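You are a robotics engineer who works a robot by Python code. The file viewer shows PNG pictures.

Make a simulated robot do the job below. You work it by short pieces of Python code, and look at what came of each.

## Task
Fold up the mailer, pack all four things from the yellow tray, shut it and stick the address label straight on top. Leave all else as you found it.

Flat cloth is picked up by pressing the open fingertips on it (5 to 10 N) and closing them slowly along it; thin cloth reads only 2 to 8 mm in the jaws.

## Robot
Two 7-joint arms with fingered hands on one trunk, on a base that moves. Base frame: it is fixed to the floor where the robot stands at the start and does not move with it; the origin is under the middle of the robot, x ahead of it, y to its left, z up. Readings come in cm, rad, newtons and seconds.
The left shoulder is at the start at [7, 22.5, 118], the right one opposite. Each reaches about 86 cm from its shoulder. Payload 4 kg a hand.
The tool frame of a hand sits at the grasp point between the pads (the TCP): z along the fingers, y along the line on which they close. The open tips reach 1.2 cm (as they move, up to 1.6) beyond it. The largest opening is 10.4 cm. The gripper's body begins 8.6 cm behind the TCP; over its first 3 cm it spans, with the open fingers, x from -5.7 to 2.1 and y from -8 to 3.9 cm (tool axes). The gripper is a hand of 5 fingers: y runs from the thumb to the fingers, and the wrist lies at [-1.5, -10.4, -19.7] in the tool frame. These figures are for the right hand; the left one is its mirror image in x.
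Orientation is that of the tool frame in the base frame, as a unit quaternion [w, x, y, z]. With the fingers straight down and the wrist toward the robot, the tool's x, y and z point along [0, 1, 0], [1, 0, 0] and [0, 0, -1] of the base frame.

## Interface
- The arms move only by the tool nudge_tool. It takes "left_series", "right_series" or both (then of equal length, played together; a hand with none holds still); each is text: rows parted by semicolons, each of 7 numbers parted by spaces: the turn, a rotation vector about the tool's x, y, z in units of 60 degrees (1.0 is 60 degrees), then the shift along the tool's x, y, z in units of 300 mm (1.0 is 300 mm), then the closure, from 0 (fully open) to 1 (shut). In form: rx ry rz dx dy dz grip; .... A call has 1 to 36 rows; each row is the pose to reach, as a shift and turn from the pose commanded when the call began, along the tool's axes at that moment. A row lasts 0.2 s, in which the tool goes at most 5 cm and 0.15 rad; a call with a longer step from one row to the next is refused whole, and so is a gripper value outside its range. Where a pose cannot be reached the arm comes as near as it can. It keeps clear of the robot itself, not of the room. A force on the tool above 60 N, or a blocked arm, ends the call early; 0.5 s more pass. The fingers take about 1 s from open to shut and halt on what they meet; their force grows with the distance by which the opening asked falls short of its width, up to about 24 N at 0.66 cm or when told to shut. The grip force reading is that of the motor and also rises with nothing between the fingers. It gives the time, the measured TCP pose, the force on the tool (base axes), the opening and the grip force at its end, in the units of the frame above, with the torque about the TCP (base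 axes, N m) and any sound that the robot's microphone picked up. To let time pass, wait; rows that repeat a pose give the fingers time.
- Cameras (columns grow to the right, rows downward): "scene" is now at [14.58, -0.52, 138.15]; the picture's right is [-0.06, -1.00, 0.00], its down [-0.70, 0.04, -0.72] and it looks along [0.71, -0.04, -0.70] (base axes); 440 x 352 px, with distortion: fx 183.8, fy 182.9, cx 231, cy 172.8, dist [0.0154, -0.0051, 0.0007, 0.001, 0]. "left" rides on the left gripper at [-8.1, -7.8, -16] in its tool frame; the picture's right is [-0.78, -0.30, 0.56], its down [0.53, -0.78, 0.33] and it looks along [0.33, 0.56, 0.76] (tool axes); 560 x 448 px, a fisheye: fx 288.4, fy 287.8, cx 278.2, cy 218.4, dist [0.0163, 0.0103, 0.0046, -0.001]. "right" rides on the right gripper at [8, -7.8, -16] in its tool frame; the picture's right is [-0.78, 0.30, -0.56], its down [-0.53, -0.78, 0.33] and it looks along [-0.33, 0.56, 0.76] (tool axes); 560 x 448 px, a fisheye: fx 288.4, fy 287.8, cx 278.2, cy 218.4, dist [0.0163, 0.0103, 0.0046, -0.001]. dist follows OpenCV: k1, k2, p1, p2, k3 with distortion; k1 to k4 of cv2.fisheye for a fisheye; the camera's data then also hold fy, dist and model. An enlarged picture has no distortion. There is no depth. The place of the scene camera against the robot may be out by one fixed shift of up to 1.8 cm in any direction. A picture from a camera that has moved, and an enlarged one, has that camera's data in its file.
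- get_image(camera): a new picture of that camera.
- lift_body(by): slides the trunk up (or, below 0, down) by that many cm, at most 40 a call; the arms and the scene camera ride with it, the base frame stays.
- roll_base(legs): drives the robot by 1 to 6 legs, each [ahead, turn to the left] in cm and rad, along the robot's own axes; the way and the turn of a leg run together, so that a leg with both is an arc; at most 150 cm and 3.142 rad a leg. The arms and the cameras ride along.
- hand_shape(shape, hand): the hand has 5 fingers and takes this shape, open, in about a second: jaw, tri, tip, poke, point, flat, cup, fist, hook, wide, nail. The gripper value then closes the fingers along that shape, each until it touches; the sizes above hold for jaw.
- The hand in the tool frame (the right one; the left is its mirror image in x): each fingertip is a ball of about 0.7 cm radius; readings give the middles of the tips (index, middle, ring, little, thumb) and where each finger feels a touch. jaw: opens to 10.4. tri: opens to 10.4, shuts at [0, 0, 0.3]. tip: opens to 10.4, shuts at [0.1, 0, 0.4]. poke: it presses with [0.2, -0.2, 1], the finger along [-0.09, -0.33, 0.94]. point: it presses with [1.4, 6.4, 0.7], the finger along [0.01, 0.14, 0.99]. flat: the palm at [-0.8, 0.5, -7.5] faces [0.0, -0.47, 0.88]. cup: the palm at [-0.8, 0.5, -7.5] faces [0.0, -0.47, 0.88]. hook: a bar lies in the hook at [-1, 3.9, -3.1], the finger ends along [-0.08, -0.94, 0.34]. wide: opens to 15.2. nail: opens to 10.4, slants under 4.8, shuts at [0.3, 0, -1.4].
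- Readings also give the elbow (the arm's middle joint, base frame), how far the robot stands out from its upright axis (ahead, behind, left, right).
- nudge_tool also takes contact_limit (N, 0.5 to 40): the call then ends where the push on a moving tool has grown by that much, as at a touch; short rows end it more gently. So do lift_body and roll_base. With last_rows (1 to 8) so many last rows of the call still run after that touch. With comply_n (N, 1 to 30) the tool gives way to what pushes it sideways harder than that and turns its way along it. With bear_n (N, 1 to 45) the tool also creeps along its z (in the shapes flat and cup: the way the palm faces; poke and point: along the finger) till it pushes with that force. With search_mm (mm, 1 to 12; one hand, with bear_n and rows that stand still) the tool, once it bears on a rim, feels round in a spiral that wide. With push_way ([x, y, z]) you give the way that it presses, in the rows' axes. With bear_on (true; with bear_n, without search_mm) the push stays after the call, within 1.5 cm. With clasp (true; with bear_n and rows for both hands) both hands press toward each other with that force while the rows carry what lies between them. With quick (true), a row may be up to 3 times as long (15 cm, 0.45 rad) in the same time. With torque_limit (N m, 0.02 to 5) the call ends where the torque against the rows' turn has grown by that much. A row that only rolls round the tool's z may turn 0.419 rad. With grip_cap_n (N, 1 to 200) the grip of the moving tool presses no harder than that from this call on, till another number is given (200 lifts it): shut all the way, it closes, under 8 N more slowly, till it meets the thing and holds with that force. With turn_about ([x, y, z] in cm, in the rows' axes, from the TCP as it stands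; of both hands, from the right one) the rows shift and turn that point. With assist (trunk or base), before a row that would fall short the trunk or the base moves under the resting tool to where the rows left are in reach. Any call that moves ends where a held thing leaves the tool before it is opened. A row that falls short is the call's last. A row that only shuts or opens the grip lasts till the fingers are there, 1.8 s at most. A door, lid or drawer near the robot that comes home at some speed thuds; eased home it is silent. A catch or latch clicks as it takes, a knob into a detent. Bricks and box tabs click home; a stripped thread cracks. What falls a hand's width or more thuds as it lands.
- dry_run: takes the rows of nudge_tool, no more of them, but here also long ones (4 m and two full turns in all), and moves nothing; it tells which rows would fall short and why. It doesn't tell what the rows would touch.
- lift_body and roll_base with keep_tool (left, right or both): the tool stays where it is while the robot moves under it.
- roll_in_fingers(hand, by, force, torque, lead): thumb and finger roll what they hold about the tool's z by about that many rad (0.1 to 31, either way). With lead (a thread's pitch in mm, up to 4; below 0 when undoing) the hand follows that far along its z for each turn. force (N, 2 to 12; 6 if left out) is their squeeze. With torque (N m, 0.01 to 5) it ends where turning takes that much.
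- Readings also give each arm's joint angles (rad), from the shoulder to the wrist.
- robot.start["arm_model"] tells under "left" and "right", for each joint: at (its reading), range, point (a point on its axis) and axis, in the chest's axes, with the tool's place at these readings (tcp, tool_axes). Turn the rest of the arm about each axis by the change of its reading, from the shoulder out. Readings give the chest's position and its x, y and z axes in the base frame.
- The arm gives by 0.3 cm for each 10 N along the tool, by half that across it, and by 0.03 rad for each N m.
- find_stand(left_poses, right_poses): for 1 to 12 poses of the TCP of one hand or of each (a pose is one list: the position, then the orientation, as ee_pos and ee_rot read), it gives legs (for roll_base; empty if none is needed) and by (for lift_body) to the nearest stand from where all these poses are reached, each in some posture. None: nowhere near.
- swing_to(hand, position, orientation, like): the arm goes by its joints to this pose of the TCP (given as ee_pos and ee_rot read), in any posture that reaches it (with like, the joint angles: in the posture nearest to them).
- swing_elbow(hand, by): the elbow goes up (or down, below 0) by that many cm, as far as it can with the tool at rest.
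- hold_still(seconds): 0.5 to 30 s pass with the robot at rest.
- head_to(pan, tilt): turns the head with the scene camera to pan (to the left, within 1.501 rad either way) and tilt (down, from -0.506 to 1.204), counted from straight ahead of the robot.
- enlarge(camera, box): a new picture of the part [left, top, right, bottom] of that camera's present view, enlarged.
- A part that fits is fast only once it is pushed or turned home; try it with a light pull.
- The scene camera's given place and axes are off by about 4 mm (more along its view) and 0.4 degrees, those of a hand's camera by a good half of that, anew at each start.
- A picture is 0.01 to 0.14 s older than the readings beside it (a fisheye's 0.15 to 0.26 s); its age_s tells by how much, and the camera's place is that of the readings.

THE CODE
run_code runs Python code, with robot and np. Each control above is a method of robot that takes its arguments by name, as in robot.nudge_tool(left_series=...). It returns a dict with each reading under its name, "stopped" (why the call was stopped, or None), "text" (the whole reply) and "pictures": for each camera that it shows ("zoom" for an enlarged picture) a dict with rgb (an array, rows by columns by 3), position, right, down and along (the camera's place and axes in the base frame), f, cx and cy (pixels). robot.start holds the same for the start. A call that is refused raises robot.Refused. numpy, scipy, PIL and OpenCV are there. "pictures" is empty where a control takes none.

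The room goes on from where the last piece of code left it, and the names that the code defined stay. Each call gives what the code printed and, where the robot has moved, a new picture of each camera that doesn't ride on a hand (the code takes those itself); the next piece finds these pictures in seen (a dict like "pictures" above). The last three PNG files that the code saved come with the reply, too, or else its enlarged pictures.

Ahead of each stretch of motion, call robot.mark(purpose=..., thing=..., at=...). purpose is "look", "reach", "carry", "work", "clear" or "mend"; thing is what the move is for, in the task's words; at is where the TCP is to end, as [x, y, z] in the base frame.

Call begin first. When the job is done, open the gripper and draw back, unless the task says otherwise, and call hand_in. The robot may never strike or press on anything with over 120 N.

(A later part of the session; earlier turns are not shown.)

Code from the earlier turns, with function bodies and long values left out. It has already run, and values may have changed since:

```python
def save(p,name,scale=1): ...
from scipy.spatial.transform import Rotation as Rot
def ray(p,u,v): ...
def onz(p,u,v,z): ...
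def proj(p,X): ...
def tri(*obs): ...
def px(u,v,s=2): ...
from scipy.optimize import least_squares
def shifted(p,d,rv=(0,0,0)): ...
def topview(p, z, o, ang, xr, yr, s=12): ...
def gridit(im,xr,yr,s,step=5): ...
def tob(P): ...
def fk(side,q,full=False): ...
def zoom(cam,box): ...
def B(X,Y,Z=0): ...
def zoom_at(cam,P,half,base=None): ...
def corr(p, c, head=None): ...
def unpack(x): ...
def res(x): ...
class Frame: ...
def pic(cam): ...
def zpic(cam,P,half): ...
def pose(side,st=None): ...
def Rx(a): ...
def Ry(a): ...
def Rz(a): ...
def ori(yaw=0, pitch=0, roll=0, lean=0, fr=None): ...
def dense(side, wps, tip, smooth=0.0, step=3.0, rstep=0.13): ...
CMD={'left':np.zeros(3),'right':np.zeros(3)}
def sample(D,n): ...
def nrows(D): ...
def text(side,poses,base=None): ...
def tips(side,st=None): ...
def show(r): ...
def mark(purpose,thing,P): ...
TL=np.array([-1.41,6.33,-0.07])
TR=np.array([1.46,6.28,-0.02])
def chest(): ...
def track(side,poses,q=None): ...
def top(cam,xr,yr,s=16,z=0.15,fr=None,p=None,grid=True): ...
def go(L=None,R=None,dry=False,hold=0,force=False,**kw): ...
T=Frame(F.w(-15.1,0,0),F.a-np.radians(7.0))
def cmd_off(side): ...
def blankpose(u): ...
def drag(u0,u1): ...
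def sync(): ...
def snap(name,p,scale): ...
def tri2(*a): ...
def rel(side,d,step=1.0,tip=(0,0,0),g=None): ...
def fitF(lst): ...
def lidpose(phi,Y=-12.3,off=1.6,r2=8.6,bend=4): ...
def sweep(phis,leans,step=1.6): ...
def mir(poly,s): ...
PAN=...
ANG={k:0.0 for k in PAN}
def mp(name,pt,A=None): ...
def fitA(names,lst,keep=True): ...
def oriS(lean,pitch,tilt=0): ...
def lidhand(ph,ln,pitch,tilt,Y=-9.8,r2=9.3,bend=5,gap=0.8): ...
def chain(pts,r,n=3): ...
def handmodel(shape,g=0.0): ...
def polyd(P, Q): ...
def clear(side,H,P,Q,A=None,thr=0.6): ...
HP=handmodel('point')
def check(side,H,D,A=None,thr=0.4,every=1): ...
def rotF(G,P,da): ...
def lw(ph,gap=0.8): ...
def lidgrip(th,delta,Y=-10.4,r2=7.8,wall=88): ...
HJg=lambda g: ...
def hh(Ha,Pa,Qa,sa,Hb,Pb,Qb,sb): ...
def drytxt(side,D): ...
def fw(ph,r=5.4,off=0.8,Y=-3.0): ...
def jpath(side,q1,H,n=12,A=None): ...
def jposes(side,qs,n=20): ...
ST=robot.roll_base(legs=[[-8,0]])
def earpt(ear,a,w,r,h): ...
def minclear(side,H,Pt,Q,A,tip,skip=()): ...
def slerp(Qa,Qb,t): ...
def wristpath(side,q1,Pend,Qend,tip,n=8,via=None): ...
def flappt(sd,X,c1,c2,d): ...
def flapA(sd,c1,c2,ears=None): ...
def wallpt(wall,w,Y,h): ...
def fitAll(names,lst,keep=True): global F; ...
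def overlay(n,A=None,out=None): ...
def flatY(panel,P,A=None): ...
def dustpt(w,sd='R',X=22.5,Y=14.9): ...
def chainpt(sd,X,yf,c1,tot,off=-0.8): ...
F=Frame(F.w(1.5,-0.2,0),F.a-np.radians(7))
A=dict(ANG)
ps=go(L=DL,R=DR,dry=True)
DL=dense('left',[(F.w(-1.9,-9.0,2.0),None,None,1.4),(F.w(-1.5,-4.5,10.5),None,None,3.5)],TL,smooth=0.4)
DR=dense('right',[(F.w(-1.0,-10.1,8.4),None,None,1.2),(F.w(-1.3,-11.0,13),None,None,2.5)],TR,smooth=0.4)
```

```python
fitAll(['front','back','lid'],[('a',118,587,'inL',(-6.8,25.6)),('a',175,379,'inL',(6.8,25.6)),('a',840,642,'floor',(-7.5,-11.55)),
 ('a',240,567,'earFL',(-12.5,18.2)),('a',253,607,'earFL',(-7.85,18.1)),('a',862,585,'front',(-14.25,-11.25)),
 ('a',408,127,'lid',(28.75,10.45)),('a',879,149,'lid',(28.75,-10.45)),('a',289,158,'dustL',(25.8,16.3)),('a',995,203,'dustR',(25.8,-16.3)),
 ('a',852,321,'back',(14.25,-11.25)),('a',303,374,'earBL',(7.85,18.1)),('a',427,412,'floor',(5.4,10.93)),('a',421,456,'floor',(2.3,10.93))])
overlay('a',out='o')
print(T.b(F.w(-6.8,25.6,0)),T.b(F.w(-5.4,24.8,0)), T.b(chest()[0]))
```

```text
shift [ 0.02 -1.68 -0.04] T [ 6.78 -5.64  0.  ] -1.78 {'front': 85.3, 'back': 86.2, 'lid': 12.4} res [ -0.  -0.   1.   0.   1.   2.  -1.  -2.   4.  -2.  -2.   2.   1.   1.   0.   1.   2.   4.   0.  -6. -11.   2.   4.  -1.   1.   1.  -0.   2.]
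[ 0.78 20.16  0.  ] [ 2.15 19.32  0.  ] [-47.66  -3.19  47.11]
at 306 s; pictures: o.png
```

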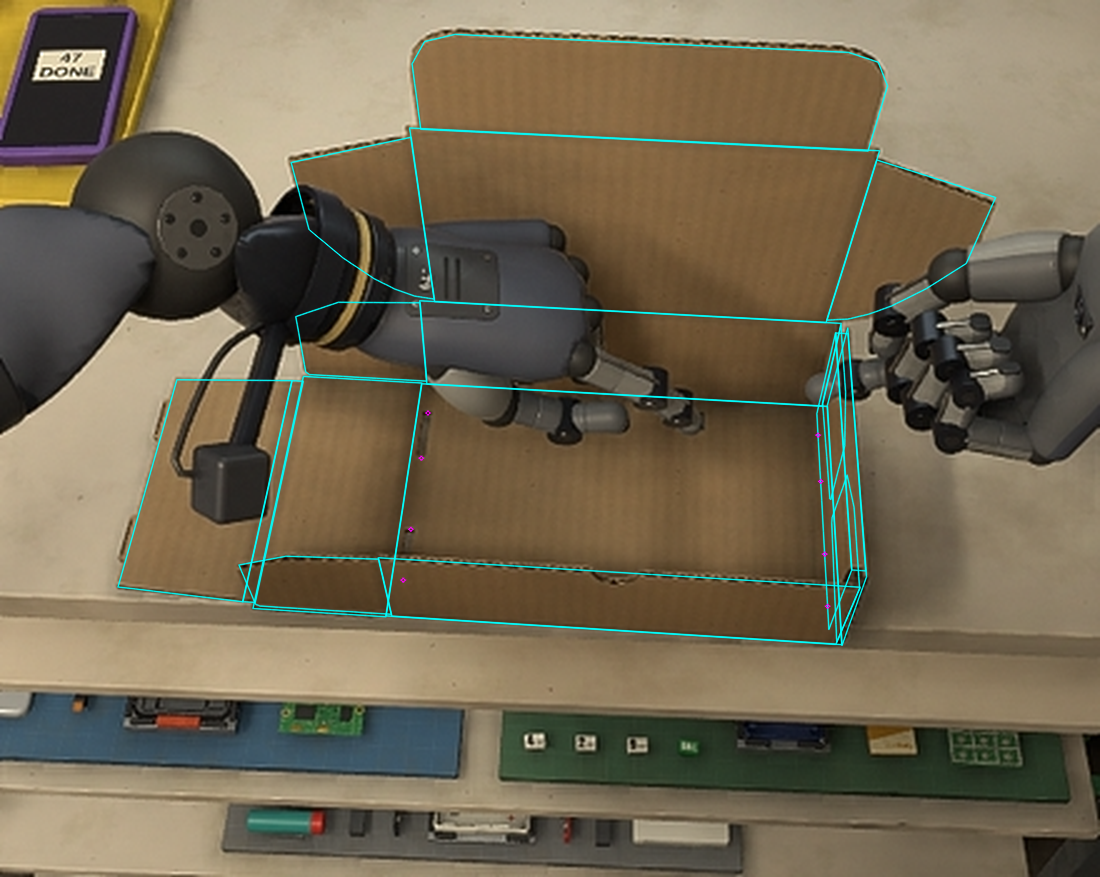

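```python
for k,v in HP.items(): print(k,len(v),v.min(0),v.max(0))
import itertools,time
def fastclear(side,H,Pt,Q,polys,tip,skip):
    P=F.w(Pt)-Q@tip; best=(9,'','')
    for hn,S in H.items():
        c=S[:,:3]*([-1,1,1] if side=='left' else 1); W=P+c@Q.T; Bp=F.b(W)
        for k,Qp in polys.items():
            if (hn,k) in skip: continue
            d=(polyd(Bp,Qp)-S[:,3]-0.08).min()
            if d<best[0]: best=(d,hn,k)
        d=(Bp[:,2]-S[:,3]).min()+0.3
        if d<best[0]: best=(d,hn,'table')
    return best
t0=time.time()
for ear,w in(('earBL',ANG['back']),('earFL',ANG['front'])):
  for h in (2,4,5):
    print(ear,'h',h)
    for a in (0,45,90,130,162):
        P_,A=earpt(ear,a,w,5.8 if a<50 else 5.0,h)
        if ear=='earFL': A['earBL']=80
        polys={k:np.array([mp(k,q,A) for q in PAN[k][3]]) for k in ['front','back','lid','tuck','earFL','earBL','dustL']}
        out=[]
        for y,p_,l_ in itertools.product((70,80,90,100),(-80,-65,-50),(-30,-15,0,15)):
            b=fastclear('left',HP,P_,ori(y,p_,0,l_),polys,TL,[('idx',ear)])
            out.append((round(float(b[0]),1),y,p_,l_,b[1],b[2]))
        out.sort(reverse=True); print('  ',a,P_.round(1),out[:4])
print(time.time()-t0)
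```

```text
palm 16 [ -4.5  -3.  -11.8   1.4] [ 0.7  2.2 -8.   1.4]
wrist 3 [ -1.5 -10.4 -19.7   3.7] [ -1.5  -5.6 -13.4   5. ]
cam 2 [  5.   -7.8 -16.8   1.3] [  8.   -7.6 -16.4   2.3]
idx 10 [ 1.    2.7  -7.7   0.72] [1.45 6.3  0.   0.82]
mid 10 [-1.   -0.64 -7.8   0.72] [-1.    3.1  -3.4   0.85]
ring 10 [-2.9  -1.   -8.    0.72] [-2.5   2.7  -3.6   0.85]
lit 10 [-4.7  -1.   -8.3   0.72] [-3.7   2.1  -3.9   0.85]
thumb 10 [ 0.8  -2.8  -9.3   0.72] [ 1.8   3.15 -2.1   1.  ]
earBL h 2
   0 [ 8.5 17.   2.1] [(1.6, 70, -80, -30, 'idx', 'table'), (1.5, 80, -80, -30, 'mid', 'earBL'), (1.5, 70, -65, -30, 'mid', 'earBL'), (1.5, 70, -80, -15, 'mid', 'earBL')]
   45 [ 4.1 16.   2.4] [(1.9, 90, -80, -30, 'idx', 'table'), (1.9, 80, -80, -15, 'thumb', 'earBL'), (1.9, 80, -80, -30, 'idx', 'table'), (1.9, 70, -80, -15, 'thumb', 'earBL')]
   90 [ 2.6 12.1  2.5] [(1.5, 90, -80, 15, 'thumb', 'earBL'), (1.4, 80, -80, 15, 'thumb', 'earBL'), (1.3, 100, -80, 0, 'thumb', 'earBL'), (1.2, 90, -80, 0, 'thumb', 'earBL')]
   130 [3.3 8.7 2.4] [(1.7, 90, -80, 15, 'thumb', 'earBL'), (1.5, 80, -80, 15, 'thumb', 'earBL'), (1.2, 100, -80, 15, 'palm', 'earFL'), (1.2, 70, -80, 15, 'thumb', 'earBL')]
   162 [5.3 6.8 2.3] [(1.5, 100, -80, 15, 'idx', 'back'), (1.2, 90, -80, 15, 'thumb', 'earBL'), (1.1, 100, -65, 15, 'thumb', 'earBL'), (1.0, 90, -65, 15, 'thumb', 'earBL')]
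earBL h 4
   0 [ 8.6 17.   4.1] [(3.0, 70, -80, -30, 'mid', 'earBL'), (2.9, 80, -80, -30, 'thumb', 'earBL'), (2.8, 90, -80, -30, 'thumb', 'earBL'), (2.8, 70, -65, -30, 'ring', 'dustL')]
   45 [ 4.3 16.   4.4] [(2.5, 100, -80, 0, 'thumb', 'earBL'), (2.4, 90, -80, 0, 'thumb', 'dustL'), (2.3, 100, -80, 15, 'thumb', 'earBL'), (2.3, 90, -80, 15, 'thumb', 'earBL')]
   90 [ 2.8 12.1  4.5] [(2.4, 90, -80, 15, 'thumb', 'earBL'), (2.3, 80, -80, 15, 'thumb', 'earBL'), (2.2, 100, -80, 0, 'thumb', 'earBL'), (2.2, 90, -80, 0, 'thumb', 'earBL')]
   130 [3.4 8.7 4.4] [(2.3, 90, -80, 15, 'thumb', 'earBL'), (2.1, 80, -80, 15, 'thumb', 'earBL'), (2.0, 100, -65, 15, 'thumb', 'earBL'), (2.0, 100, -80, 15, 'palm', 'earFL')]
   162 [5.4 6.8 4.3] [(1.5, 100, -65, 15, 'idx', 'back'), (1.5, 100, -80, 15, 'idx', 'back'), (1.5, 90, -65, 15, 'idx', 'back'), (1.5, 90, -80, 15, 'idx', 'back')]
earBL h 5
   0 [ 8.7 17.   5.1] [(3.6, 70, -80, -30, 'thumb', 'earBL'), (3.5, 80, -80, -30, 'thumb', 'earBL'), (3.3, 70, -80, -15, 'mid', 'dustL'), (2.8, 90, -80, -30, 'ring', 'dustL')]
   45 [ 4.3 16.   5.4] [(3.1, 90, -80, 15, 'thumb', 'earBL'), (3.0, 100, -80, 15, 'thumb', 'earBL'), (3.0, 80, -80, 15, 'thumb', 'dustL'), (2.9, 100, -65, 15, 'thumb', 'earBL')]
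   90 [ 2.8 12.1  5.4] [(3.0, 90, -80, 15, 'thumb', 'earBL'), (2.9, 100, -80, 0, 'thumb', 'earBL'), (2.9, 80, -80, 15, 'thumb', 'earBL'), (2.8, 90, -80, 0, 'thumb', 'earBL')]
   130 [3.5 8.7 5.4] [(2.9, 90, -80, 15, 'thumb', 'earBL'), (2.8, 100, -65, 15, 'thumb', 'earBL'), (2.7, 90, -65, 15, 'thumb', 'earBL'), (2.7, 80, -80, 15, 'thumb', 'earBL')]
   162 [5.5 6.8 5.3] [(1.5, 100, -65, 15, 'idx', 'back'), (1.5, 100, -80, 15, 'idx', 'back'), (1.5, 90, -65, 15, 'idx', 'back'), (1.5, 90, -80, 15, 'idx', 'back')]
earFL h 2
   0 [-8.5 17.   2.1] [(1.3, 70, -80, -30, 'thumb', 'earFL'), (1.1, 80, -80, -30, 'thumb', 'earFL'), (1.0, 80, -65, -30, 'thumb', 'earFL'), (1.0, 70, -65, -30, 'mid', 'earFL')]
   45 [-4.2 16.   2.4] [(1.6, 100, -80, 15, 'thumb', 'earFL'), (1.4, 90, -80, 15, 'thumb', 'earFL'), (1.2, 80, -80, 15, 'thumb', 'earFL'), (1.1, 100, -80, 0, 'thumb', 'earFL')]
   90 [-2.7 12.1  2.5] [(1.5, 100, -80, -15, 'thumb', 'earFL'), (1.5, 90, -80, -15, 'thumb', 'earFL'), (1.4, 100, -80, 0, 'thumb', 'earFL'), (1.4, 90, -80, 0, 'thumb', 'earFL')]
   130 [-3.3  8.7  2.5] [(1.7, 90, -80, -30, 'thumb', 'earBL'), (1.5, 80, -80, -30, 'wrist', 'dustL'), (1.4, 80, -80, -15, 'ring', 'earFL'), (1.3, 100, -80, -30, 'ring', 'earFL')]
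   162 [-5.3  6.8  2.3] [(0.7, 80, -80, -30, 'ring', 'earFL'), (0.6, 90, -80, -30, 'ring', 'earFL'), (0.5, 100, -80, -30, 'mid', 'earFL'), (0.5, 70, -80, -30, 'wrist', 'dustL')]
earFL h 4
   0 [-8.7 17.   4. ] [(2.3, 100, -80, 15, 'thumb', 'earFL'), (2.1, 100, -65, 15, 'thumb', 'earFL'), (2.1, 90, -80, 15, 'thumb', 'earFL'), (2.0, 100, -80, 0, 'thumb', 'earFL')]
   45 [-4.3 16.   4.4] [(2.6, 100, -80, 15, 'thumb', 'earFL'), (2.5, 90, -80, 15, 'thumb', 'earFL'), (2.4, 100, -80, 0, 'thumb', 'earFL'), (2.4, 90, -80, 0, 'thumb', 'earFL')]
   90 [-2.8 12.1  4.5] [(2.5, 100, -80, -15, 'thumb', 'earFL'), (2.5, 90, -80, -15, 'thumb', 'earFL'), (2.4, 80, -80, -15, 'thumb', 'earFL'), (2.3, 100, -80, 0, 'thumb', 'earFL')]
   130 [-3.5  8.7  4.5] [(2.5, 100, -80, -30, 'mid', 'earFL'), (2.4, 90, -80, -30, 'wrist', 'dustL'), (2.4, 80, -80, -15, 'mid', 'earFL'), (2.2, 80, -65, -15, 'cam', 'dustL')]
   162 [-5.5  6.8  4.3] [(1.6, 90, -80, -30, 'idx', 'front'), (1.6, 80, -80, -30, 'idx', 'front'), (1.5, 100, -65, -15, 'idx', 'front'), (1.5, 100, -80, -30, 'idx', 'front')]
earFL h 5
   0 [-8.8 17.   5. ] [(3.1, 100, -80, 15, 'thumb', 'earFL'), (3.0, 90, -80, 15, 'thumb', 'earFL'), (2.9, 100, -65, 15, 'thumb', 'earFL'), (2.9, 90, -65, 15, 'thumb', 'earFL')]
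   45 [-4.4 16.   5.4] [(3.3, 100, -80, 15, 'thumb', 'earFL'), (3.2, 100, -80, 0, 'thumb', 'earFL'), (3.2, 90, -80, 15, 'thumb', 'earFL'), (3.2, 80, -80, 15, 'thumb', 'earFL')]
   90 [-2.9 12.1  5.5] [(3.0, 100, -80, -15, 'idx', 'earBL'), (3.0, 100, -80, -30, 'idx', 'earBL'), (3.0, 90, -80, 0, 'thumb', 'earFL'), (2.9, 100, -80, 0, 'thumb', 'earFL')]
   130 [-3.5  8.7  5.5] [(3.2, 100, -80, -30, 'mid', 'earFL'), (2.9, 90, -65, -15, 'cam', 'dustL'), (2.9, 80, -65, -15, 'cam', 'dustL'), (2.9, 80, -80, -15, 'idx', 'earBL')]
   162 [-5.6  6.8  5.3] [(1.6, 90, -65, -15, 'idx', 'front'), (1.6, 90, -80, -15, 'idx', 'front'), (1.6, 90, -80, -30, 'idx', 'front'), (1.6, 80, -65, 0, 'idx', 'front')]
28.78567910194397
at 306 s; pictures: none, as the robot has not moved
```

```python
QL1=ori(84,-76,0,-5); PL1=F.w(9.9,19.0,4.3)
QR1=ori(88,5,0,13); PR1=F.w(-2.2,-0.5,9.5)
def ik(side,Pt,Q,tip,q):
    tr=track(side,[(Pt-Q@tip,Q,0)]*4,np.array(q,float)); return tr[-1]
a=ik('left',PL1,QL1,TL,[1.32,0.6,-2.05,0.95,-0.42,1.03,-1.7]); print(a); qL1=a[0]
b=ik('right',PR1,QR1,TR,[0.855,0.6,-1.18,1.28,1.515,-0.986,-1.234]); print(b); qR1=b[0]
```

```text
(array([ 1.25,  0.18, -1.87,  0.17, -0.61,  1.46, -1.89]), np.float64(1.6703493791142956), np.float64(0.03971523667674788), array([-18.48,  27.12,  35.32]), array([10.25, 33.01, 25.06]))
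(array([ 0.81,  0.76, -1.1 ,  1.66,  1.44, -0.84, -0.93]), np.float64(1.5987211554602257e-14), np.float64(4.1488950820564063e-16), array([-25.58, -41.19,  30.38]), array([ -4.03, -18.97,  27.73]))
at 306 s; pictures: none, as the robot has not moved
```

```python
piv=F.w(3,-6,0); da=np.radians(6.5)
F2=Frame(piv+Rz(6.5)@(F.c-piv),F.a+da)
print(T.b(F2.c),np.degrees(F2.a-T.a),T.b(F2.w(-5.4,24.8,0)),T.b(F2.w(-6.8,25.6,0)))
keyL=[(F,(9.9,19,4.3),(84,-76,0,-5)),(F2,(5.4,6.8,4.3),(90,-72,0,8)),(F2,(-9.9,19,4),(88,-76,0,0)),(F2,(-5.5,6.8,4.3),(86,-76,0,-15)),(F2,(-5.4,24.8,-1.4),(88,-85,0,0)),(F2,(-3,9,10),(90,-45,0,0)),(F2,(-2,12.4,2.5),(90,-60,0,0)),(F2,(-1.1,9.85,7.4),(90,-82,0,0))]
keyR=[(F2,(-2,0,0.8),(88,5,0,13)),(F2,(-2,6,9),(88,20,0,18)),(F2,(-2,9.4,0.8),(88,14,0,13))]
for dx,dz in((0,0),(0,-4),(0,-7),(0,-10),(5,-4),(5,0),(8,-4)):
    off=-(T.R@np.array([dx,0,dz]))
    print(dx,dz)
    for side,keys,q0,tip in(('left',keyL,[1.32,0.6,-2.05,0.95,-0.42,1.03,-1.7],TL),('right',keyR,[0.855,0.6,-1.18,1.28,1.515,-0.986,-1.234],TR)):
        for fr,p_,o_ in keys:
            a=ik(side,fr.w(*p_)+off,ori(*o_,fr=fr),tip,q0)
            if (dx,dz) in((0,-7),) or a[1]>0.05 or a[0][3]<0.75 or a[0][3]>2.2: print('   ',side,p_,a[0].round(2),round(a[1],2),a[3].round(0))
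```

```text
[ 6.11 -5.99  0.  ] 4.723793072162658 [-1.32 18.28  0.  ] [-2.78 18.96  0.  ]
0 0
    left (9.9, 19, 4.3) [ 1.25  0.18 -1.87  0.17 -0.61  1.46 -1.89] 1.67 [-18.  27.  35.]
0 -4
    left (9.9, 19, 4.3) [ 1.36  0.32 -1.89  0.49 -0.62  1.38 -1.76] 0.0 [-19.  35.  40.]
0 -7
    left (9.9, 19, 4.3) [ 1.42  0.38 -1.89  0.61 -0.62  1.37 -1.7 ] 0.0 [-19.  36.  42.]
    left (5.4, 6.8, 4.3) [ 1.69  0.48 -2.22  1.57 -0.99  0.42 -0.92] 0.0 [-20.  40.  50.]
    left (-9.9, 19, 4) [ 1.66  1.06 -2.2   2.05 -1.15  0.55 -1.01] 0.0 [-34.  53.  48.]
    left (-5.5, 6.8, 4.3) [ 1.61  0.58 -2.1   1.63 -0.7   0.73 -1.04] 0.0 [-22.  42.  47.]
    left (-5.4, 24.8, -1.4) [ 1.31  1.1  -1.96  1.65 -0.66  0.72 -1.71] 0.0 [-35.  53.  42.]
    left (-3, 9, 10) [ 2.08  0.2  -2.37  1.76 -1.01  0.75 -0.4 ] 0.0 [-20.  31.  62.]
    left (-2, 12.4, 2.5) [ 1.85  0.47 -2.39  1.78 -1.11  0.5  -0.64] 0.0 [-21.  40.  54.]
    left (-1.1, 9.85, 7.4) [ 1.62  0.77 -2.06  1.77 -0.86  0.53 -1.08] 0.0 [-26.  47.  47.]
    right (-2, 0, 0.8) [ 0.8   0.71 -1.09  1.56  1.55 -0.9  -1.15] 0.0 [-25. -40.  30.]
    right (-2, 6, 9) [ 0.76  0.66 -0.96  1.62  1.72 -0.85 -1.29] 0.0 [-25. -39.  28.]
    right (-2, 9.4, 0.8) [ 0.75  0.52 -1.08  1.46  1.58 -0.81 -1.21] 0.0 [-24. -35.  26.]
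0 -10
    left (9.9, 19, 4.3) [ 1.48  0.42 -1.89  0.68 -0.63  1.37 -1.65] 0.0 [-19.  38.  44.]
5 -4
5 0
8 -4
    left (-9.9, 19, 4) [ 1.53  1.2  -2.24  2.24 -1.52  0.46 -0.8 ] 0.0 [-38.  55.  45.]
    left (-2, 12.4, 2.5) [ 2.04  0.22 -2.57  2.07 -1.07  0.01 -0.49] 11.54 [-20.  32.  60.]
at 306 s; pictures: none, as the robot has not moved
```

```python
P_,A=earpt('earBL',0,ANG['back'],5.9,4.3)
polys={k:np.array([mp(k,q,A) for q in PAN[k][3]]) for k in ['front','back','lid','tuck','earFL','earBL','dustL']}
for y,p_,l_ in itertools.product((84,90,96),(-80,-70),(0,10,18)):
    Q_=ori(y,p_,0,l_)
    b=fastclear('left',HP,P_,Q_,polys,TL,[('idx','earBL')])
    a=ik('left',F.w(9.8,17.3,4.3),Q_,TL,[1.32,0.6,-2.05,0.95,-0.42,1.03,-1.7])
    print(y,p_,l_,round(b[0],1),b[1:],a[0].round(2),round(a[1],2))
```

```text
84 -80 0 2.5 ('thumb', 'earBL') [ 1.26  0.33 -1.84  0.5  -0.58  1.26 -1.88] 0.0
84 -80 10 2.3 ('thumb', 'earBL') [ 1.27  0.5  -1.83  0.84 -0.63  0.98 -1.92] 0.0
84 -80 18 2.2 ('thumb', 'earBL') [ 1.24  0.59 -1.8   1.01 -0.68  0.81 -1.98] 0.0
84 -70 0 1.6 ('thumb', 'dustL') [ 1.35  0.37 -1.94  0.73 -0.73  1.11 -1.69] 0.0
84 -70 10 1.1 ('thumb', 'dustL') [ 1.38  0.51 -1.97  1.02 -0.79  0.83 -1.68] 0.0
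84 -70 18 1.3 ('thumb', 'dustL') [ 1.39  0.58 -1.99  1.18 -0.86  0.63 -1.69] 0.0
90 -80 0 2.4 ('thumb', 'earBL') [ 1.28  0.43 -1.86  0.71 -0.58  1.09 -1.76] 0.0
90 -80 10 2.2 ('thumb', 'earBL') [ 1.28  0.56 -1.85  0.96 -0.62  0.85 -1.83] 0.0
90 -80 18 2.1 ('thumb', 'earBL') [ 1.24  0.63 -1.82  1.1  -0.66  0.69 -1.91] 0.0
90 -70 0 1.5 ('thumb', 'dustL') [ 1.38  0.42 -1.96  0.85 -0.73  1.   -1.56] 0.0
90 -70 10 1.1 ('thumb', 'dustL') [ 1.39  0.54 -1.99  1.1  -0.81  0.73 -1.56] 0.0
90 -70 18 1.3 ('thumb', 'dustL') [ 1.39  0.6  -2.01  1.24 -0.88  0.53 -1.57] 0.0
96 -80 0 2.3 ('thumb', 'earBL') [ 1.3   0.5  -1.89  0.87 -0.58  0.94 -1.65] 0.0
96 -80 10 2.2 ('thumb', 'earBL') [ 1.28  0.6  -1.87  1.07 -0.62  0.72 -1.74] 0.0
96 -80 18 2.1 ('thumb', 'earBL') [ 1.23  0.66 -1.83  1.18 -0.65  0.57 -1.84] 0.0
96 -70 0 1.3 ('mid', 'dustL') [ 1.4   0.46 -1.99  0.95 -0.74  0.88 -1.43] 0.0
96 -70 10 1.1 ('thumb', 'dustL') [ 1.41  0.56 -2.02  1.17 -0.83  0.63 -1.44] 0.0
96 -70 18 1.3 ('thumb', 'dustL') [ 1.4   0.62 -2.03  1.3  -0.92  0.43 -1.44] 0.0
at 306 s; pictures: none, as the robot has not moved
```

```python
QL1=ori(88,-80,0,8); PL1=F.w(10.2,21.5,5.5)
qL1=ik('left',PL1,QL1,TL,[1.28,0.56,-1.85,0.96,-0.62,0.85,-1.83])[0]
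QR1=ori(91,5,0,13); PR1=F.w(-2.2,-0.5,9.5)
qR1=ik('right',PR1,QR1,TR,[0.855,0.6,-1.18,1.28,1.515,-0.986,-1.234])[0]
print(qL1,qR1)
wl=wristpath('left',qL1,PL1,QL1,TL,10,via=F.R@np.array([-6,11,8.]))
wr=wristpath('right',qR1,PR1,QR1,TR,10,via=F.R@np.array([-1,-5,6.]))
for a,b in zip(wl,wr): print(F.b(a[0]).round(1),a[2].round(2),'|',F.b(b[0]).round(1),b[2].round(2))
DL=dense('left',[(p_,q_) for p_,q_,_ in wl],TL,smooth=0.5,step=4.2,rstep=0.14)
DR=dense('right',[(p_,q_) for p_,q_,_ in wr],TR,smooth=0.5,step=4.2,rstep=0.14)
print('L');check('left',HP,DL,None,2.0); print('R');check('right',HP,DR,None,2.0)
ps=go(L=DL,R=DR,dry=True)
print([hh(HP,a[0],a[1],'left',HP,b[0],b[1],'right')[0] for a,b in zip(ps['left'],ps['right'])])
```

```text
[ 1.25  0.56 -1.73  0.81 -0.69  1.06 -1.87] [ 0.82  0.74 -1.1   1.62  1.48 -0.88 -1.01]
[-2.3  2.7 12.5] [ 0.78  0.72 -1.17  1.74  1.31 -0.59 -0.49] | [-1.7 -9.7 14.6] [ 1.3   1.13 -1.76  1.82 -0.71  0.55 -1.19]
[-2.8  8.2 14.2] [ 0.76  0.93 -1.23  1.91  1.09 -0.41  0.05] | [ -2.1 -10.2  15.9] [ 1.18  1.21 -1.68  1.9  -0.47  0.39 -1.19]
[-2.9 13.1 15.5] [ 0.74  1.08 -1.29  1.97  0.86 -0.23  0.57] | [ -2.4 -10.5  16.8] [ 1.07  1.27 -1.61  1.99 -0.23  0.23 -1.19]
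[-2.6 17.2 16.1] [ 0.74  1.16 -1.36  1.95  0.64 -0.04  1.09] | [ -2.6 -10.4  17.3] [ 0.99  1.28 -1.54  2.07  0.02  0.07 -1.18]
[-1.7 20.2 16. ] [ 0.76  1.19 -1.42  1.86  0.42  0.14  1.63] | [-2.8 -9.8 17.3] [ 0.93  1.27 -1.46  2.13  0.26 -0.09 -1.16]
[-0.2 22.1 15.1] [ 0.82  1.16 -1.48  1.72  0.2   0.32  2.18] | [-2.8 -8.7 16.6] [ 0.9   1.22 -1.39  2.14  0.51 -0.25 -1.12]
[ 1.8 23.  13.5] [ 0.91  1.09 -1.54  1.54 -0.03  0.51  2.76] | [-2.7 -7.1 15.4] [ 0.88  1.14 -1.32  2.11  0.75 -0.4  -1.08]
[ 4.3 23.  11.2] [ 1.03  0.98 -1.61  1.34 -0.25  0.69  3.34] | [-2.6 -5.1 13.7] [ 0.87  1.03 -1.24  2.02  1.   -0.56 -1.03]
[ 7.2 22.4  8.5] [ 1.15  0.81 -1.67  1.11 -0.47  0.87  3.9 ] | [-2.4 -2.9 11.7] [ 0.85  0.89 -1.17  1.86  1.24 -0.72 -1.  ]
[10.2 21.5  5.5] [ 1.25  0.56 -1.73  0.81 -0.69  1.06  4.41] | [-2.2 -0.5  9.5] [ 0.82  0.74 -1.1   1.62  1.48 -0.88 -1.01]
L
R
27 rows: every row is in reach
  end left q [ 0.96  0.5  -0.96  0.81  1.77 -1.29  1.42] elb [-25.25  40.    31.16] wr [ 5.12 38.04 24.91] maxerr 4.380079590027447e-14
  end right q [ 1.3   0.79 -1.79  1.62  1.86 -0.52 -1.07] elb [-20.66 -41.37  40.12] wr [ -3.09 -18.82  27.95] maxerr 5.947480390056799e-14
[6.4, 8.5, 10.7, 12.9, 15.2, 17.5, 19.6, 21.7, 23.5, 25.2, 26.6, 27.7, 28.6, 29.2, 29.5, 29.6, 29.5, 29.2, 28.7, 28.2, 27.6, 26.9, 26.2, 25.5, 24.9, 24.3, 24.0]
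at 306 s; pictures: scene
```

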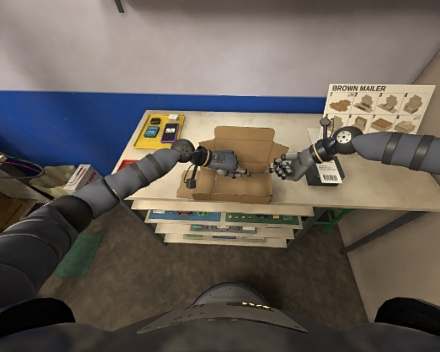

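```python
seq=[(F.w(8.6,17.1,4.3),ori(88,-80,0,8)),(F2.w(2.8,12.1,4.5),ori(90,-78,0,8,fr=F2))]+[(fr.w(*p_),ori(*o_,fr=fr)) for fr,p_,o_ in keyL[1:]]
DLx=dense('left',[(p_,q_) for p_,q_,_ in wl]+seq,TL,step=4.2,rstep=0.14)
n=nrows(DLx); ps_=sample(DLx,n); idx=np.unique(np.linspace(0,n-1,36).round().astype(int))
print(robot.dry_run(left_series=text('left',[ps_[i] for i in idx]))['text'][:900])
for i,a in zip(idx,track('left',[ps_[i] for i in idx])): print(i,a[0].round(2),round(a[1],2),a[3].round(0))
```

```text
left hand would fall short: row 19, 20, 21, 22, 23, 24, 25, 26, 27, 28, 29, 30, 31, 32, 33, 34, 35, 36 (row 19: joint 7 at its end (1 is at the shoulder); short by 1.0 cm and 1.484 rad; another posture of the arm reaches the last pose; with assist the robot looks for a place from which the rows are in reach)
left fingertips at the last pose, as now bent (base frame): [[51.5, 47.2, 92.5], [47.7, 51.0, 100.2], [46.1, 50.9, 100.5], [44.9, 50.9, 100.6], [51.2, 49.4, 96.0]]
0 [ 0.79  0.51 -1.09  1.52  1.5  -0.75 -0.99] 0.0 [-29.  40.  27.]
2 [ 0.71  0.68 -1.05  1.73  1.3  -0.67 -0.55] 0.0 [-32.  44.  27.]
3 [ 0.65  0.75 -1.01  1.8   1.24 -0.62 -0.39] 0.0 [-35.  46.  28.]
5 [ 0.5   0.86 -0.89  1.92  1.13 -0.55 -0.08] 0.0 [-39.  49.  28.]
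6 [ 0.42  0.91 -0.84  1.95  1.13 -0.5   0.02] 0.0 [-41.  50.  28.]
8 [ 0.3   0.99 -0.75  1.96  1.22 -0.38  0.17] 0.0 [-44.  51.  29.]
9 [ 0.26  1.02 -0.73  1.95  1.33 -0.31  0.2 ] 0.0 [-45.  52.  30.]
11 [ 0.22  1.04 -0.7   1.88  1.82 -0.28 -0.03] 0.0 [-46.  52.  30.]
12 [ 0.17  1.01 -0.61  1.83  1.96 -0.35 -0.07] 0.0 [-46.  51.  29.]
14 [ 0.16  0.94 -0.54  1.71  2.12 -0.51  0.01] 0.0 [-46.  50.  27.]
15 [ 0.21  0.92 -0.55  1.65  2.13 -0.6   0.12] 0.0 [-45.  50.  27.]
17 [ 0.34  0.89 -0.63  1.51  2.17 -0.75  0.34] 0.0 [-42.  49.  27.]
18 [ 0.42  0.86 -0.67  1.43  2.14 -0.83  0.49] 0.0 [-40.  49.  27.]
20 [ 0.6   0.81 -0.79  1.29  2.1  -0.96  0.77] 0.0 [-36.  48.  28.]
21 [ 0.68  0.77 -0.84  1.2   2.05 -1.03  0.92] 0.0 [-34.  47.  29.]
23 [ 0.85  0.67 -0.97  1.04  1.96 -1.14  1.2 ] 0.0 [-30.  44.  30.]
24 [ 0.93  0.6  -1.02  0.93  1.9  -1.19  1.33] 0.0 [-27.  43.  31.]
26 [ 0.94  0.53 -1.09  0.98  1.82 -1.15  1.54] 0.0 [-26.  41.  31.]
27 [ 0.87  0.64 -1.13  1.28  1.73 -1.    1.79] 0.0 [-29.  43.  30.]
29 [ 0.89  0.63 -1.25  1.52  1.46 -0.87  2.22] 0.0 [-29.  43.  30.]
30 [ 0.93  0.55 -1.28  1.48  1.39 -0.91  2.31] 0.0 [-27.  41.  30.]
32 [ 0.83  0.77 -1.25  1.71  1.45 -0.9   2.29] 0.0 [-32.  47.  31.]
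33 [ 0.78  0.88 -1.23  1.8   1.5  -0.89  2.25] 0.0 [-35.  49.  32.]
35 [ 0.73  0.97 -1.22  1.87  1.61 -0.91  2.2 ] 0.0 [-37.  51.  33.]
36 [ 0.79  0.83 -1.22  1.76  1.63 -1.01  2.26] 0.0 [-34.  48.  31.]
38 [ 0.87  0.61 -1.23  1.52  1.71 -1.12  2.27] 0.0 [-29.  43.  29.]
39 [ 0.8   0.71 -1.19  1.56  1.74 -1.08  2.15] 0.0 [-31.  45.  29.]
41 [ 0.64  0.88 -1.1   1.55  1.85 -1.    1.84] 0.0 [-37.  49.  30.]
42 [ 0.56  0.93 -1.03  1.5   1.93 -0.98  1.65] 0.0 [-39.  50.  30.]
44 [ 0.75  0.93 -1.21  1.7   1.63 -0.94  2.08] 0.0 [-36.  50.  32.]
45 [ 0.88  0.85 -1.27  1.78  1.43 -1.05  2.38] 0.0 [-33.  48.  33.]
47 [ 1.09  0.56 -1.37  1.77  1.25 -1.37  2.76] 0.0 [-24.  41.  34.]
48 [ 1.12  0.46 -1.38  1.71  1.23 -1.45  2.82] 0.0 [-23.  39.  34.]
50 [ 0.89  0.64 -1.26  1.67  1.28 -1.14  2.51] 0.0 [-29.  43.  30.]
51 [ 0.85  0.68 -1.19  1.67  1.4  -1.06  2.4 ] 0.0 [-30.  44.  30.]
53 [ 0.78  0.72 -1.09  1.66  1.6  -0.97  2.21] 0.0 [-32.  45.  29.]
at 306 s; pictures: scene
```

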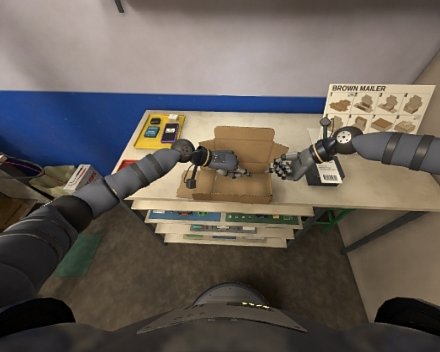

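```python
qL1=ik('left',PL1,QL1,TL,[0.96,0.5,-0.96,0.81,1.77,-1.29,1.42])[0]
wl=wristpath('left',qL1,PL1,QL1,TL,10,via=F.R@np.array([-6,11,8.]))
for a in wl: print(F.b(a[0]).round(1),a[2].round(2))
DL=dense('left',[(p_,q_) for p_,q_,_ in wl],TL,smooth=0.5,step=4.2,rstep=0.14)
check('left',HP,DL,None,2.0)
print(drytxt('left',DL)[0])
for k in range(1,len(seq)+1):
    DLx=dense('left',[(p_,q_) for p_,q_,_ in wl]+seq[:k],TL,step=4.2,rstep=0.14)
    print(k,drytxt('left',DLx)[0])
```

```text
[-2.3  2.7 12.5] [ 0.82  0.63 -1.09  1.59  1.55 -0.83 -0.74]
[-2.8  8.2 14.2] [ 0.83  0.78 -1.07  1.69  1.58 -0.88 -0.41]
[-2.9 13.1 15.5] [ 0.84  0.91 -1.05  1.75  1.6  -0.93 -0.1 ]
[-2.6 17.2 16.1] [ 0.85  0.99 -1.04  1.77  1.62 -0.99  0.18]
[-1.7 20.2 16. ] [ 0.86  1.02 -1.02  1.75  1.64 -1.04  0.45]
[-0.2 22.1 15.1] [ 0.86  1.   -1.    1.67  1.66 -1.09  0.69]
[ 1.8 23.  13.5] [ 0.86  0.93 -0.99  1.55  1.68 -1.14  0.92]
[ 4.3 23.  11.2] [ 0.87  0.82 -0.97  1.38  1.71 -1.19  1.12]
[ 7.2 22.4  8.5] [ 0.9   0.68 -0.95  1.15  1.73 -1.25  1.3 ]
[10.2 21.5  5.5] [ 0.96  0.5  -0.94  0.81  1.75 -1.3   1.42]
every row is in reach
1 every row is in reach
2 left hand would fall short: row 26, 27 (row 26: joint 7 at its end (1 is at the shoulder); short by 0.9 cm and 1.309 rad; another posture of the arm r
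3 left hand would fall short: row 26, 27, 28, 29 (row 26: joint 7 at its end (1 is at the shoulder); short by 0.9 cm and 1.414 rad; another posture of t
4 left hand would fall short: row 25, 26, 27, 28, 29, 30, 31, 32, 33 (row 25: joint 7 at its end (1 is at the shoulder); short by 0.9 cm and 1.484 rad; 
5 left hand would fall short: row 25, 26, 27, 28, 29, 30, 31, 32, 33, 34, 35, 36 (row 25: joint 7 at its end (1 is at the shoulder); short by 0.9 cm and
6 left hand would fall short: row 22, 23, 24, 25, 26, 27, 28, 29, 30, 31, 32, 33, 34, 35, 36 (row 22: joint 7 at its end (1 is at the shoulder); short b
7 left hand would fall short: row 20, 21, 22, 23, 24, 25, 26, 27, 28, 29, 30, 31, 32, 33, 34, 35, 36 (row 20: joint 7 at its end (1 is at the shoulder);
8 left hand would fall short: row 19, 20, 21, 22, 23, 24, 25, 26, 27, 28, 29, 30, 31, 32, 33, 34, 35, 36 (row 19: joint 7 at its end (1 is at the should
9 left hand would fall short: row 18, 19, 20, 21, 22, 23, 24, 25, 26, 27, 28, 29, 30, 31, 32, 33, 34, 35, 36 (row 18: joint 7 at its end (1 is at the sh
at 306 s; pictures: scene
```

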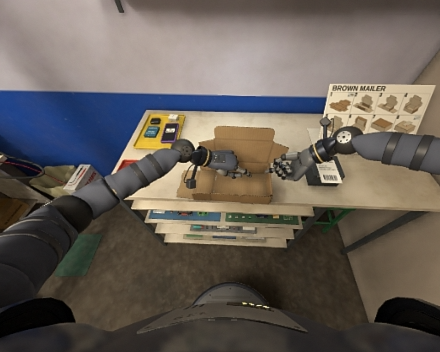

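```python
def wristpath2(side,q1,Pend,Qend,tip,n=8,via=None):
    q0=np.array(ST[side+'_joint angles']); c,Ac=chest(); p0,R0=pose(side); P0=p0+R0@tip; out=[]; x=q0[[0,1,3]].copy()
    T0,M0=fk(side,q0); dR=R0@(Ac@M0).T
    for t in np.linspace(0,1,n+1)[1:]:
        q=q0+(q1-q0)*t; Pt=P0+(Pend-P0)*t+(0 if via is None else np.array(via)*np.sin(np.pi*t))
        def f(x):
            qq=q.copy(); qq[[0,1,3]]=x; T_,M=fk(side,qq); return c+Ac@(T_+M@tip)-Pt
        x=least_squares(f,x).x; q[[0,1,3]]=x; T_,M=fk(side,q)
        out.append((Pt,slerp(dR,np.eye(3),t)@Ac@M if t<1 else Qend,q.copy()))
    return out
qL1=ik('left',PL1,QL1,TL,[1.28,0.56,-1.85,0.96,-0.62,0.85,-1.83])[0]
wl=wristpath2('left',qL1,PL1,QL1,TL,10,via=F.R@np.array([-5,9,6.]))
for a in wl: print(F.b(a[0]).round(1),a[2].round(2),(F.R.T@a[1][:,2]).round(2))
DL=dense('left',[(p_,q_) for p_,q_,_ in wl],TL,smooth=0.5,step=4.2,rstep=0.14)
check('left',HP,DL,None,2.0)
print(nrows(DL),drytxt('left',DL)[0])
for k in range(1,len(seq)+1):
    DLx=dense('left',[(p_,q_) for p_,q_,_ in wl]+seq[:k],TL,step=4.2,rstep=0.14)
    print(k,drytxt('left',DLx)[0])
seqR=[(fr.w(*p_),ori(*o_,fr=fr)) for fr,p_,o_ in keyR]
for k in range(0,len(seqR)+1):
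    DRx=dense('right',[(p_,q_) for p_,q_,_ in wr]+seqR[:k],TR,step=4.2,rstep=0.14)
    print('R',k,nrows(DRx),drytxt('right',DRx)[0])
```

```text
[-2.   2.1 11.9] [ 0.81  0.68 -1.17  1.72  1.31 -0.59 -1.16] [ 0.57 -0.17 -0.81]
[-2.2  7.1 13. ] [ 0.81  0.85 -1.23  1.88  1.09 -0.41 -1.24] [ 0.79 -0.13 -0.59]
[-2.1 11.5 13.9] [ 0.81  0.99 -1.29  1.95  0.86 -0.23 -1.32] [ 0.93 -0.12 -0.35]
[-1.6 15.3 14.2] [ 0.81  1.09 -1.36  1.94  0.64 -0.04 -1.4 ] [ 0.98 -0.18 -0.12]
[-0.7 18.2 14. ] [ 0.84  1.13 -1.42  1.87  0.42  0.14 -1.47] [ 0.95 -0.29  0.09]
[ 0.7 20.2 13.2] [ 0.89  1.11 -1.48  1.74  0.2   0.32 -1.55] [ 0.86 -0.46  0.24]
[ 2.6 21.4 11.9] [ 0.97  1.05 -1.54  1.56 -0.03  0.51 -1.63] [ 0.7  -0.66  0.29]
[ 4.9 21.9 10. ] [ 1.07  0.94 -1.61  1.35 -0.25  0.69 -1.71] [ 0.48 -0.84  0.24]
[ 7.5 21.8  7.9] [ 1.17  0.78 -1.67  1.1  -0.47  0.87 -1.79] [ 0.23 -0.97  0.07]
[10.2 21.5  5.5] [ 1.25  0.56 -1.73  0.81 -0.69  1.06 -1.87] [-0.01 -0.98 -0.18]
26 left hand would fall short: row 26 (row 26: joint 3, 7 at its end (1 is at the shoulder); short by 0.2 cm and 1.047 rad; another posture of the arm re
1 left hand would fall short: row 25, 26, 27 (row 25: joint 3, 7 at its end (1 is at the shoulder); short by 0.4 cm and 1.082 rad; another posture of th
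2 left hand would fall short: row 26, 27, 28, 29 (row 26: joint 3, 7 at its end (1 is at the shoulder); short by 0.3 cm and 1.065 rad; another posture o
3 left hand would fall short: row 26, 27, 28 (row 26: joint 3, 7 at its end (1 is at the shoulder); short by 0.4 cm and 1.047 rad; another posture of th
4 left hand would fall short: row 26, 27, 28 (row 26: joint 3, 7 at its end (1 is at the shoulder); short by 0.4 cm and 1.065 rad; another posture of th
5 left hand would fall short: row 24, 25, 26 (row 24: joint 3, 7 at its end (1 is at the shoulder); short by 0.5 cm and 1.047 rad; another posture of th
6 left hand would fall short: row 21, 22, 23 (row 21: joint 3, 7 at its end (1 is at the shoulder); short by 0.5 cm and 1.082 rad; another posture of th
7 left hand would fall short: row 19, 20, 21 (row 19: joint 3, 7 at its end (1 is at the shoulder); short by 0.5 cm and 1.065 rad; another posture of th
8 left hand would fall short: row 19, 20 (row 19: joint 3, 7 at its end (1 is at the shoulder); short by 1.0 cm and 1.047 rad; another posture of the ar
9 left hand would fall short: row 18, 19 (row 18: joint 3, 7 at its end (1 is at the shoulder); short by 0.9 cm and 1.047 rad; another posture of the ar
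R 0 24 every row is in reach
R 1 26 every row is in reach
R 2 29 every row is in reach
R 3 31 every row is in reach
at 306 s; pictures: scene
```

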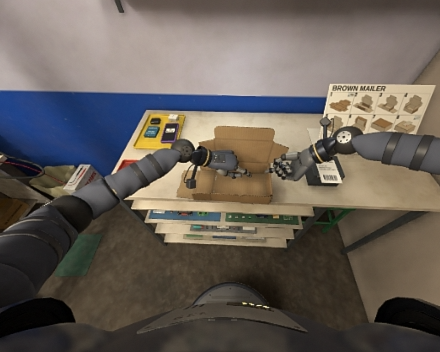

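```python
def text(side,poses,base=None):
    p,R=base or (pose(side)[0]+CMD[side],pose(side)[1]); out=[]; prev=np.zeros(3)
    for P,Q,g in poses:
        rv=Rot.from_matrix(R.T@Q).as_rotvec(); a=np.linalg.norm(rv)
        if a>1e-6:
            alt=rv*(1-2*np.pi/a)
            if np.linalg.norm(alt-prev)<np.linalg.norm(rv-prev): rv=alt
        prev=rv; d=R.T@(P-p)/30
        out.append(' '.join('%.5f'%v for v in [*(rv/np.radians(60)),*d,min(max(g,0),1)]))
    return '; '.join(out)
wl2=wl
qL1b=ik('left',PL1,QL1,TL,[0.96,0.5,-0.96,0.81,1.77,-1.29,1.42])[0]
wl1=wristpath2('left',qL1b,PL1,QL1,TL,10,via=F.R@np.array([-5,9,6.]))
for nm,w_ in(('roll',wl1),('flip',wl2)):
    for k in range(0,len(seq)+1):
        DLx=dense('left',[(p_,q_) for p_,q_,_ in w_]+seq[:k],TL,step=4.2,rstep=0.14)
        print(nm,k,nrows(DLx),drytxt('left',DLx)[0])
```

```text
roll 0 24 every row is in reach
roll 1 25 every row is in reach
roll 2 27 every row is in reach
roll 3 29 every row is in reach
roll 4 33 every row is in reach
roll 5 37 every row is in reach
roll 6 41 every row is in reach
roll 7 47 every row is in reach
roll 8 49 every row is in reach
roll 9 51 every row is in reach
flip 0 26 every row is in reach
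flip 1 27 every row is in reach
flip 2 30 every row is in reach
flip 3 31 every row is in reach
flip 4 36 every row is in reach
flip 5 39 every row is in reach
flip 6 44 every row is in reach
flip 7 49 every row is in reach
flip 8 51 every row is in reach
flip 9 54 every row is in reach
at 306 s; pictures: scene
```

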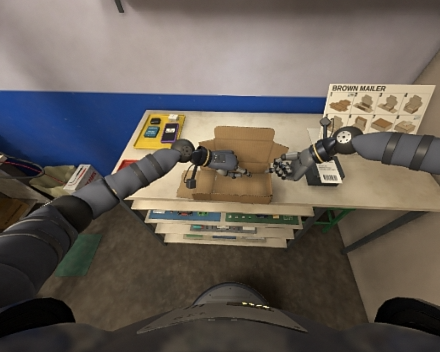

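```python
DL=dense('left',[(p_,q_) for p_,q_,_ in wl1],TL,smooth=0.5,step=4.2,rstep=0.14)
DR=dense('right',[(p_,q_) for p_,q_,_ in wr],TR,smooth=0.5,step=4.2,rstep=0.14)
check('left',HP,DL,None,1.5); check('right',HP,DR,None,1.5)
mark('reach','mailer, left back ear',PL1-QL1@TL)
go(L=DL,R=DR,contact_limit=None) if False else go(L=DL,R=DR)
sync()
snap('a',zpic('scene',F.w(2,6,5),70),2.5); overlay('a',out='o')
snap('c',pic('left'),2); overlay('c',out='oc')
```

```text
t 312.5 stopped: None
  left tcp [ 7.8  20.43 11.55] idx [10.15 21.38  5.68] thumb [10.12 23.62  9.27] F [ 0.24  0.66 -0.2 ] w 9.6 gf 0.1 q [0.991, 0.532, -1.065, 0.834, 1.855, -1.241, 1.415] elb [-25.47  40.56  32.  ]
  right tcp [-0.41 -6.57  9.24] idx [-1.84 -0.73  9.15] thumb [-2.79 -3.64 11.76] F [-0.37  0.18 -0.4 ] w 0.0 gf 0.2 q [1.319, 0.775, -1.822, 1.62, 1.876, -0.492, -1.07] elb [-20.25 -41.21  40.81]
  * left joints allow a turn about the tool's z of : [1.745, -0.349]
  * right joints allow a turn about the tool's z of : [0.175, -2.793]
at 312 s; pictures: scene, o.png, c.png, oc.png
```

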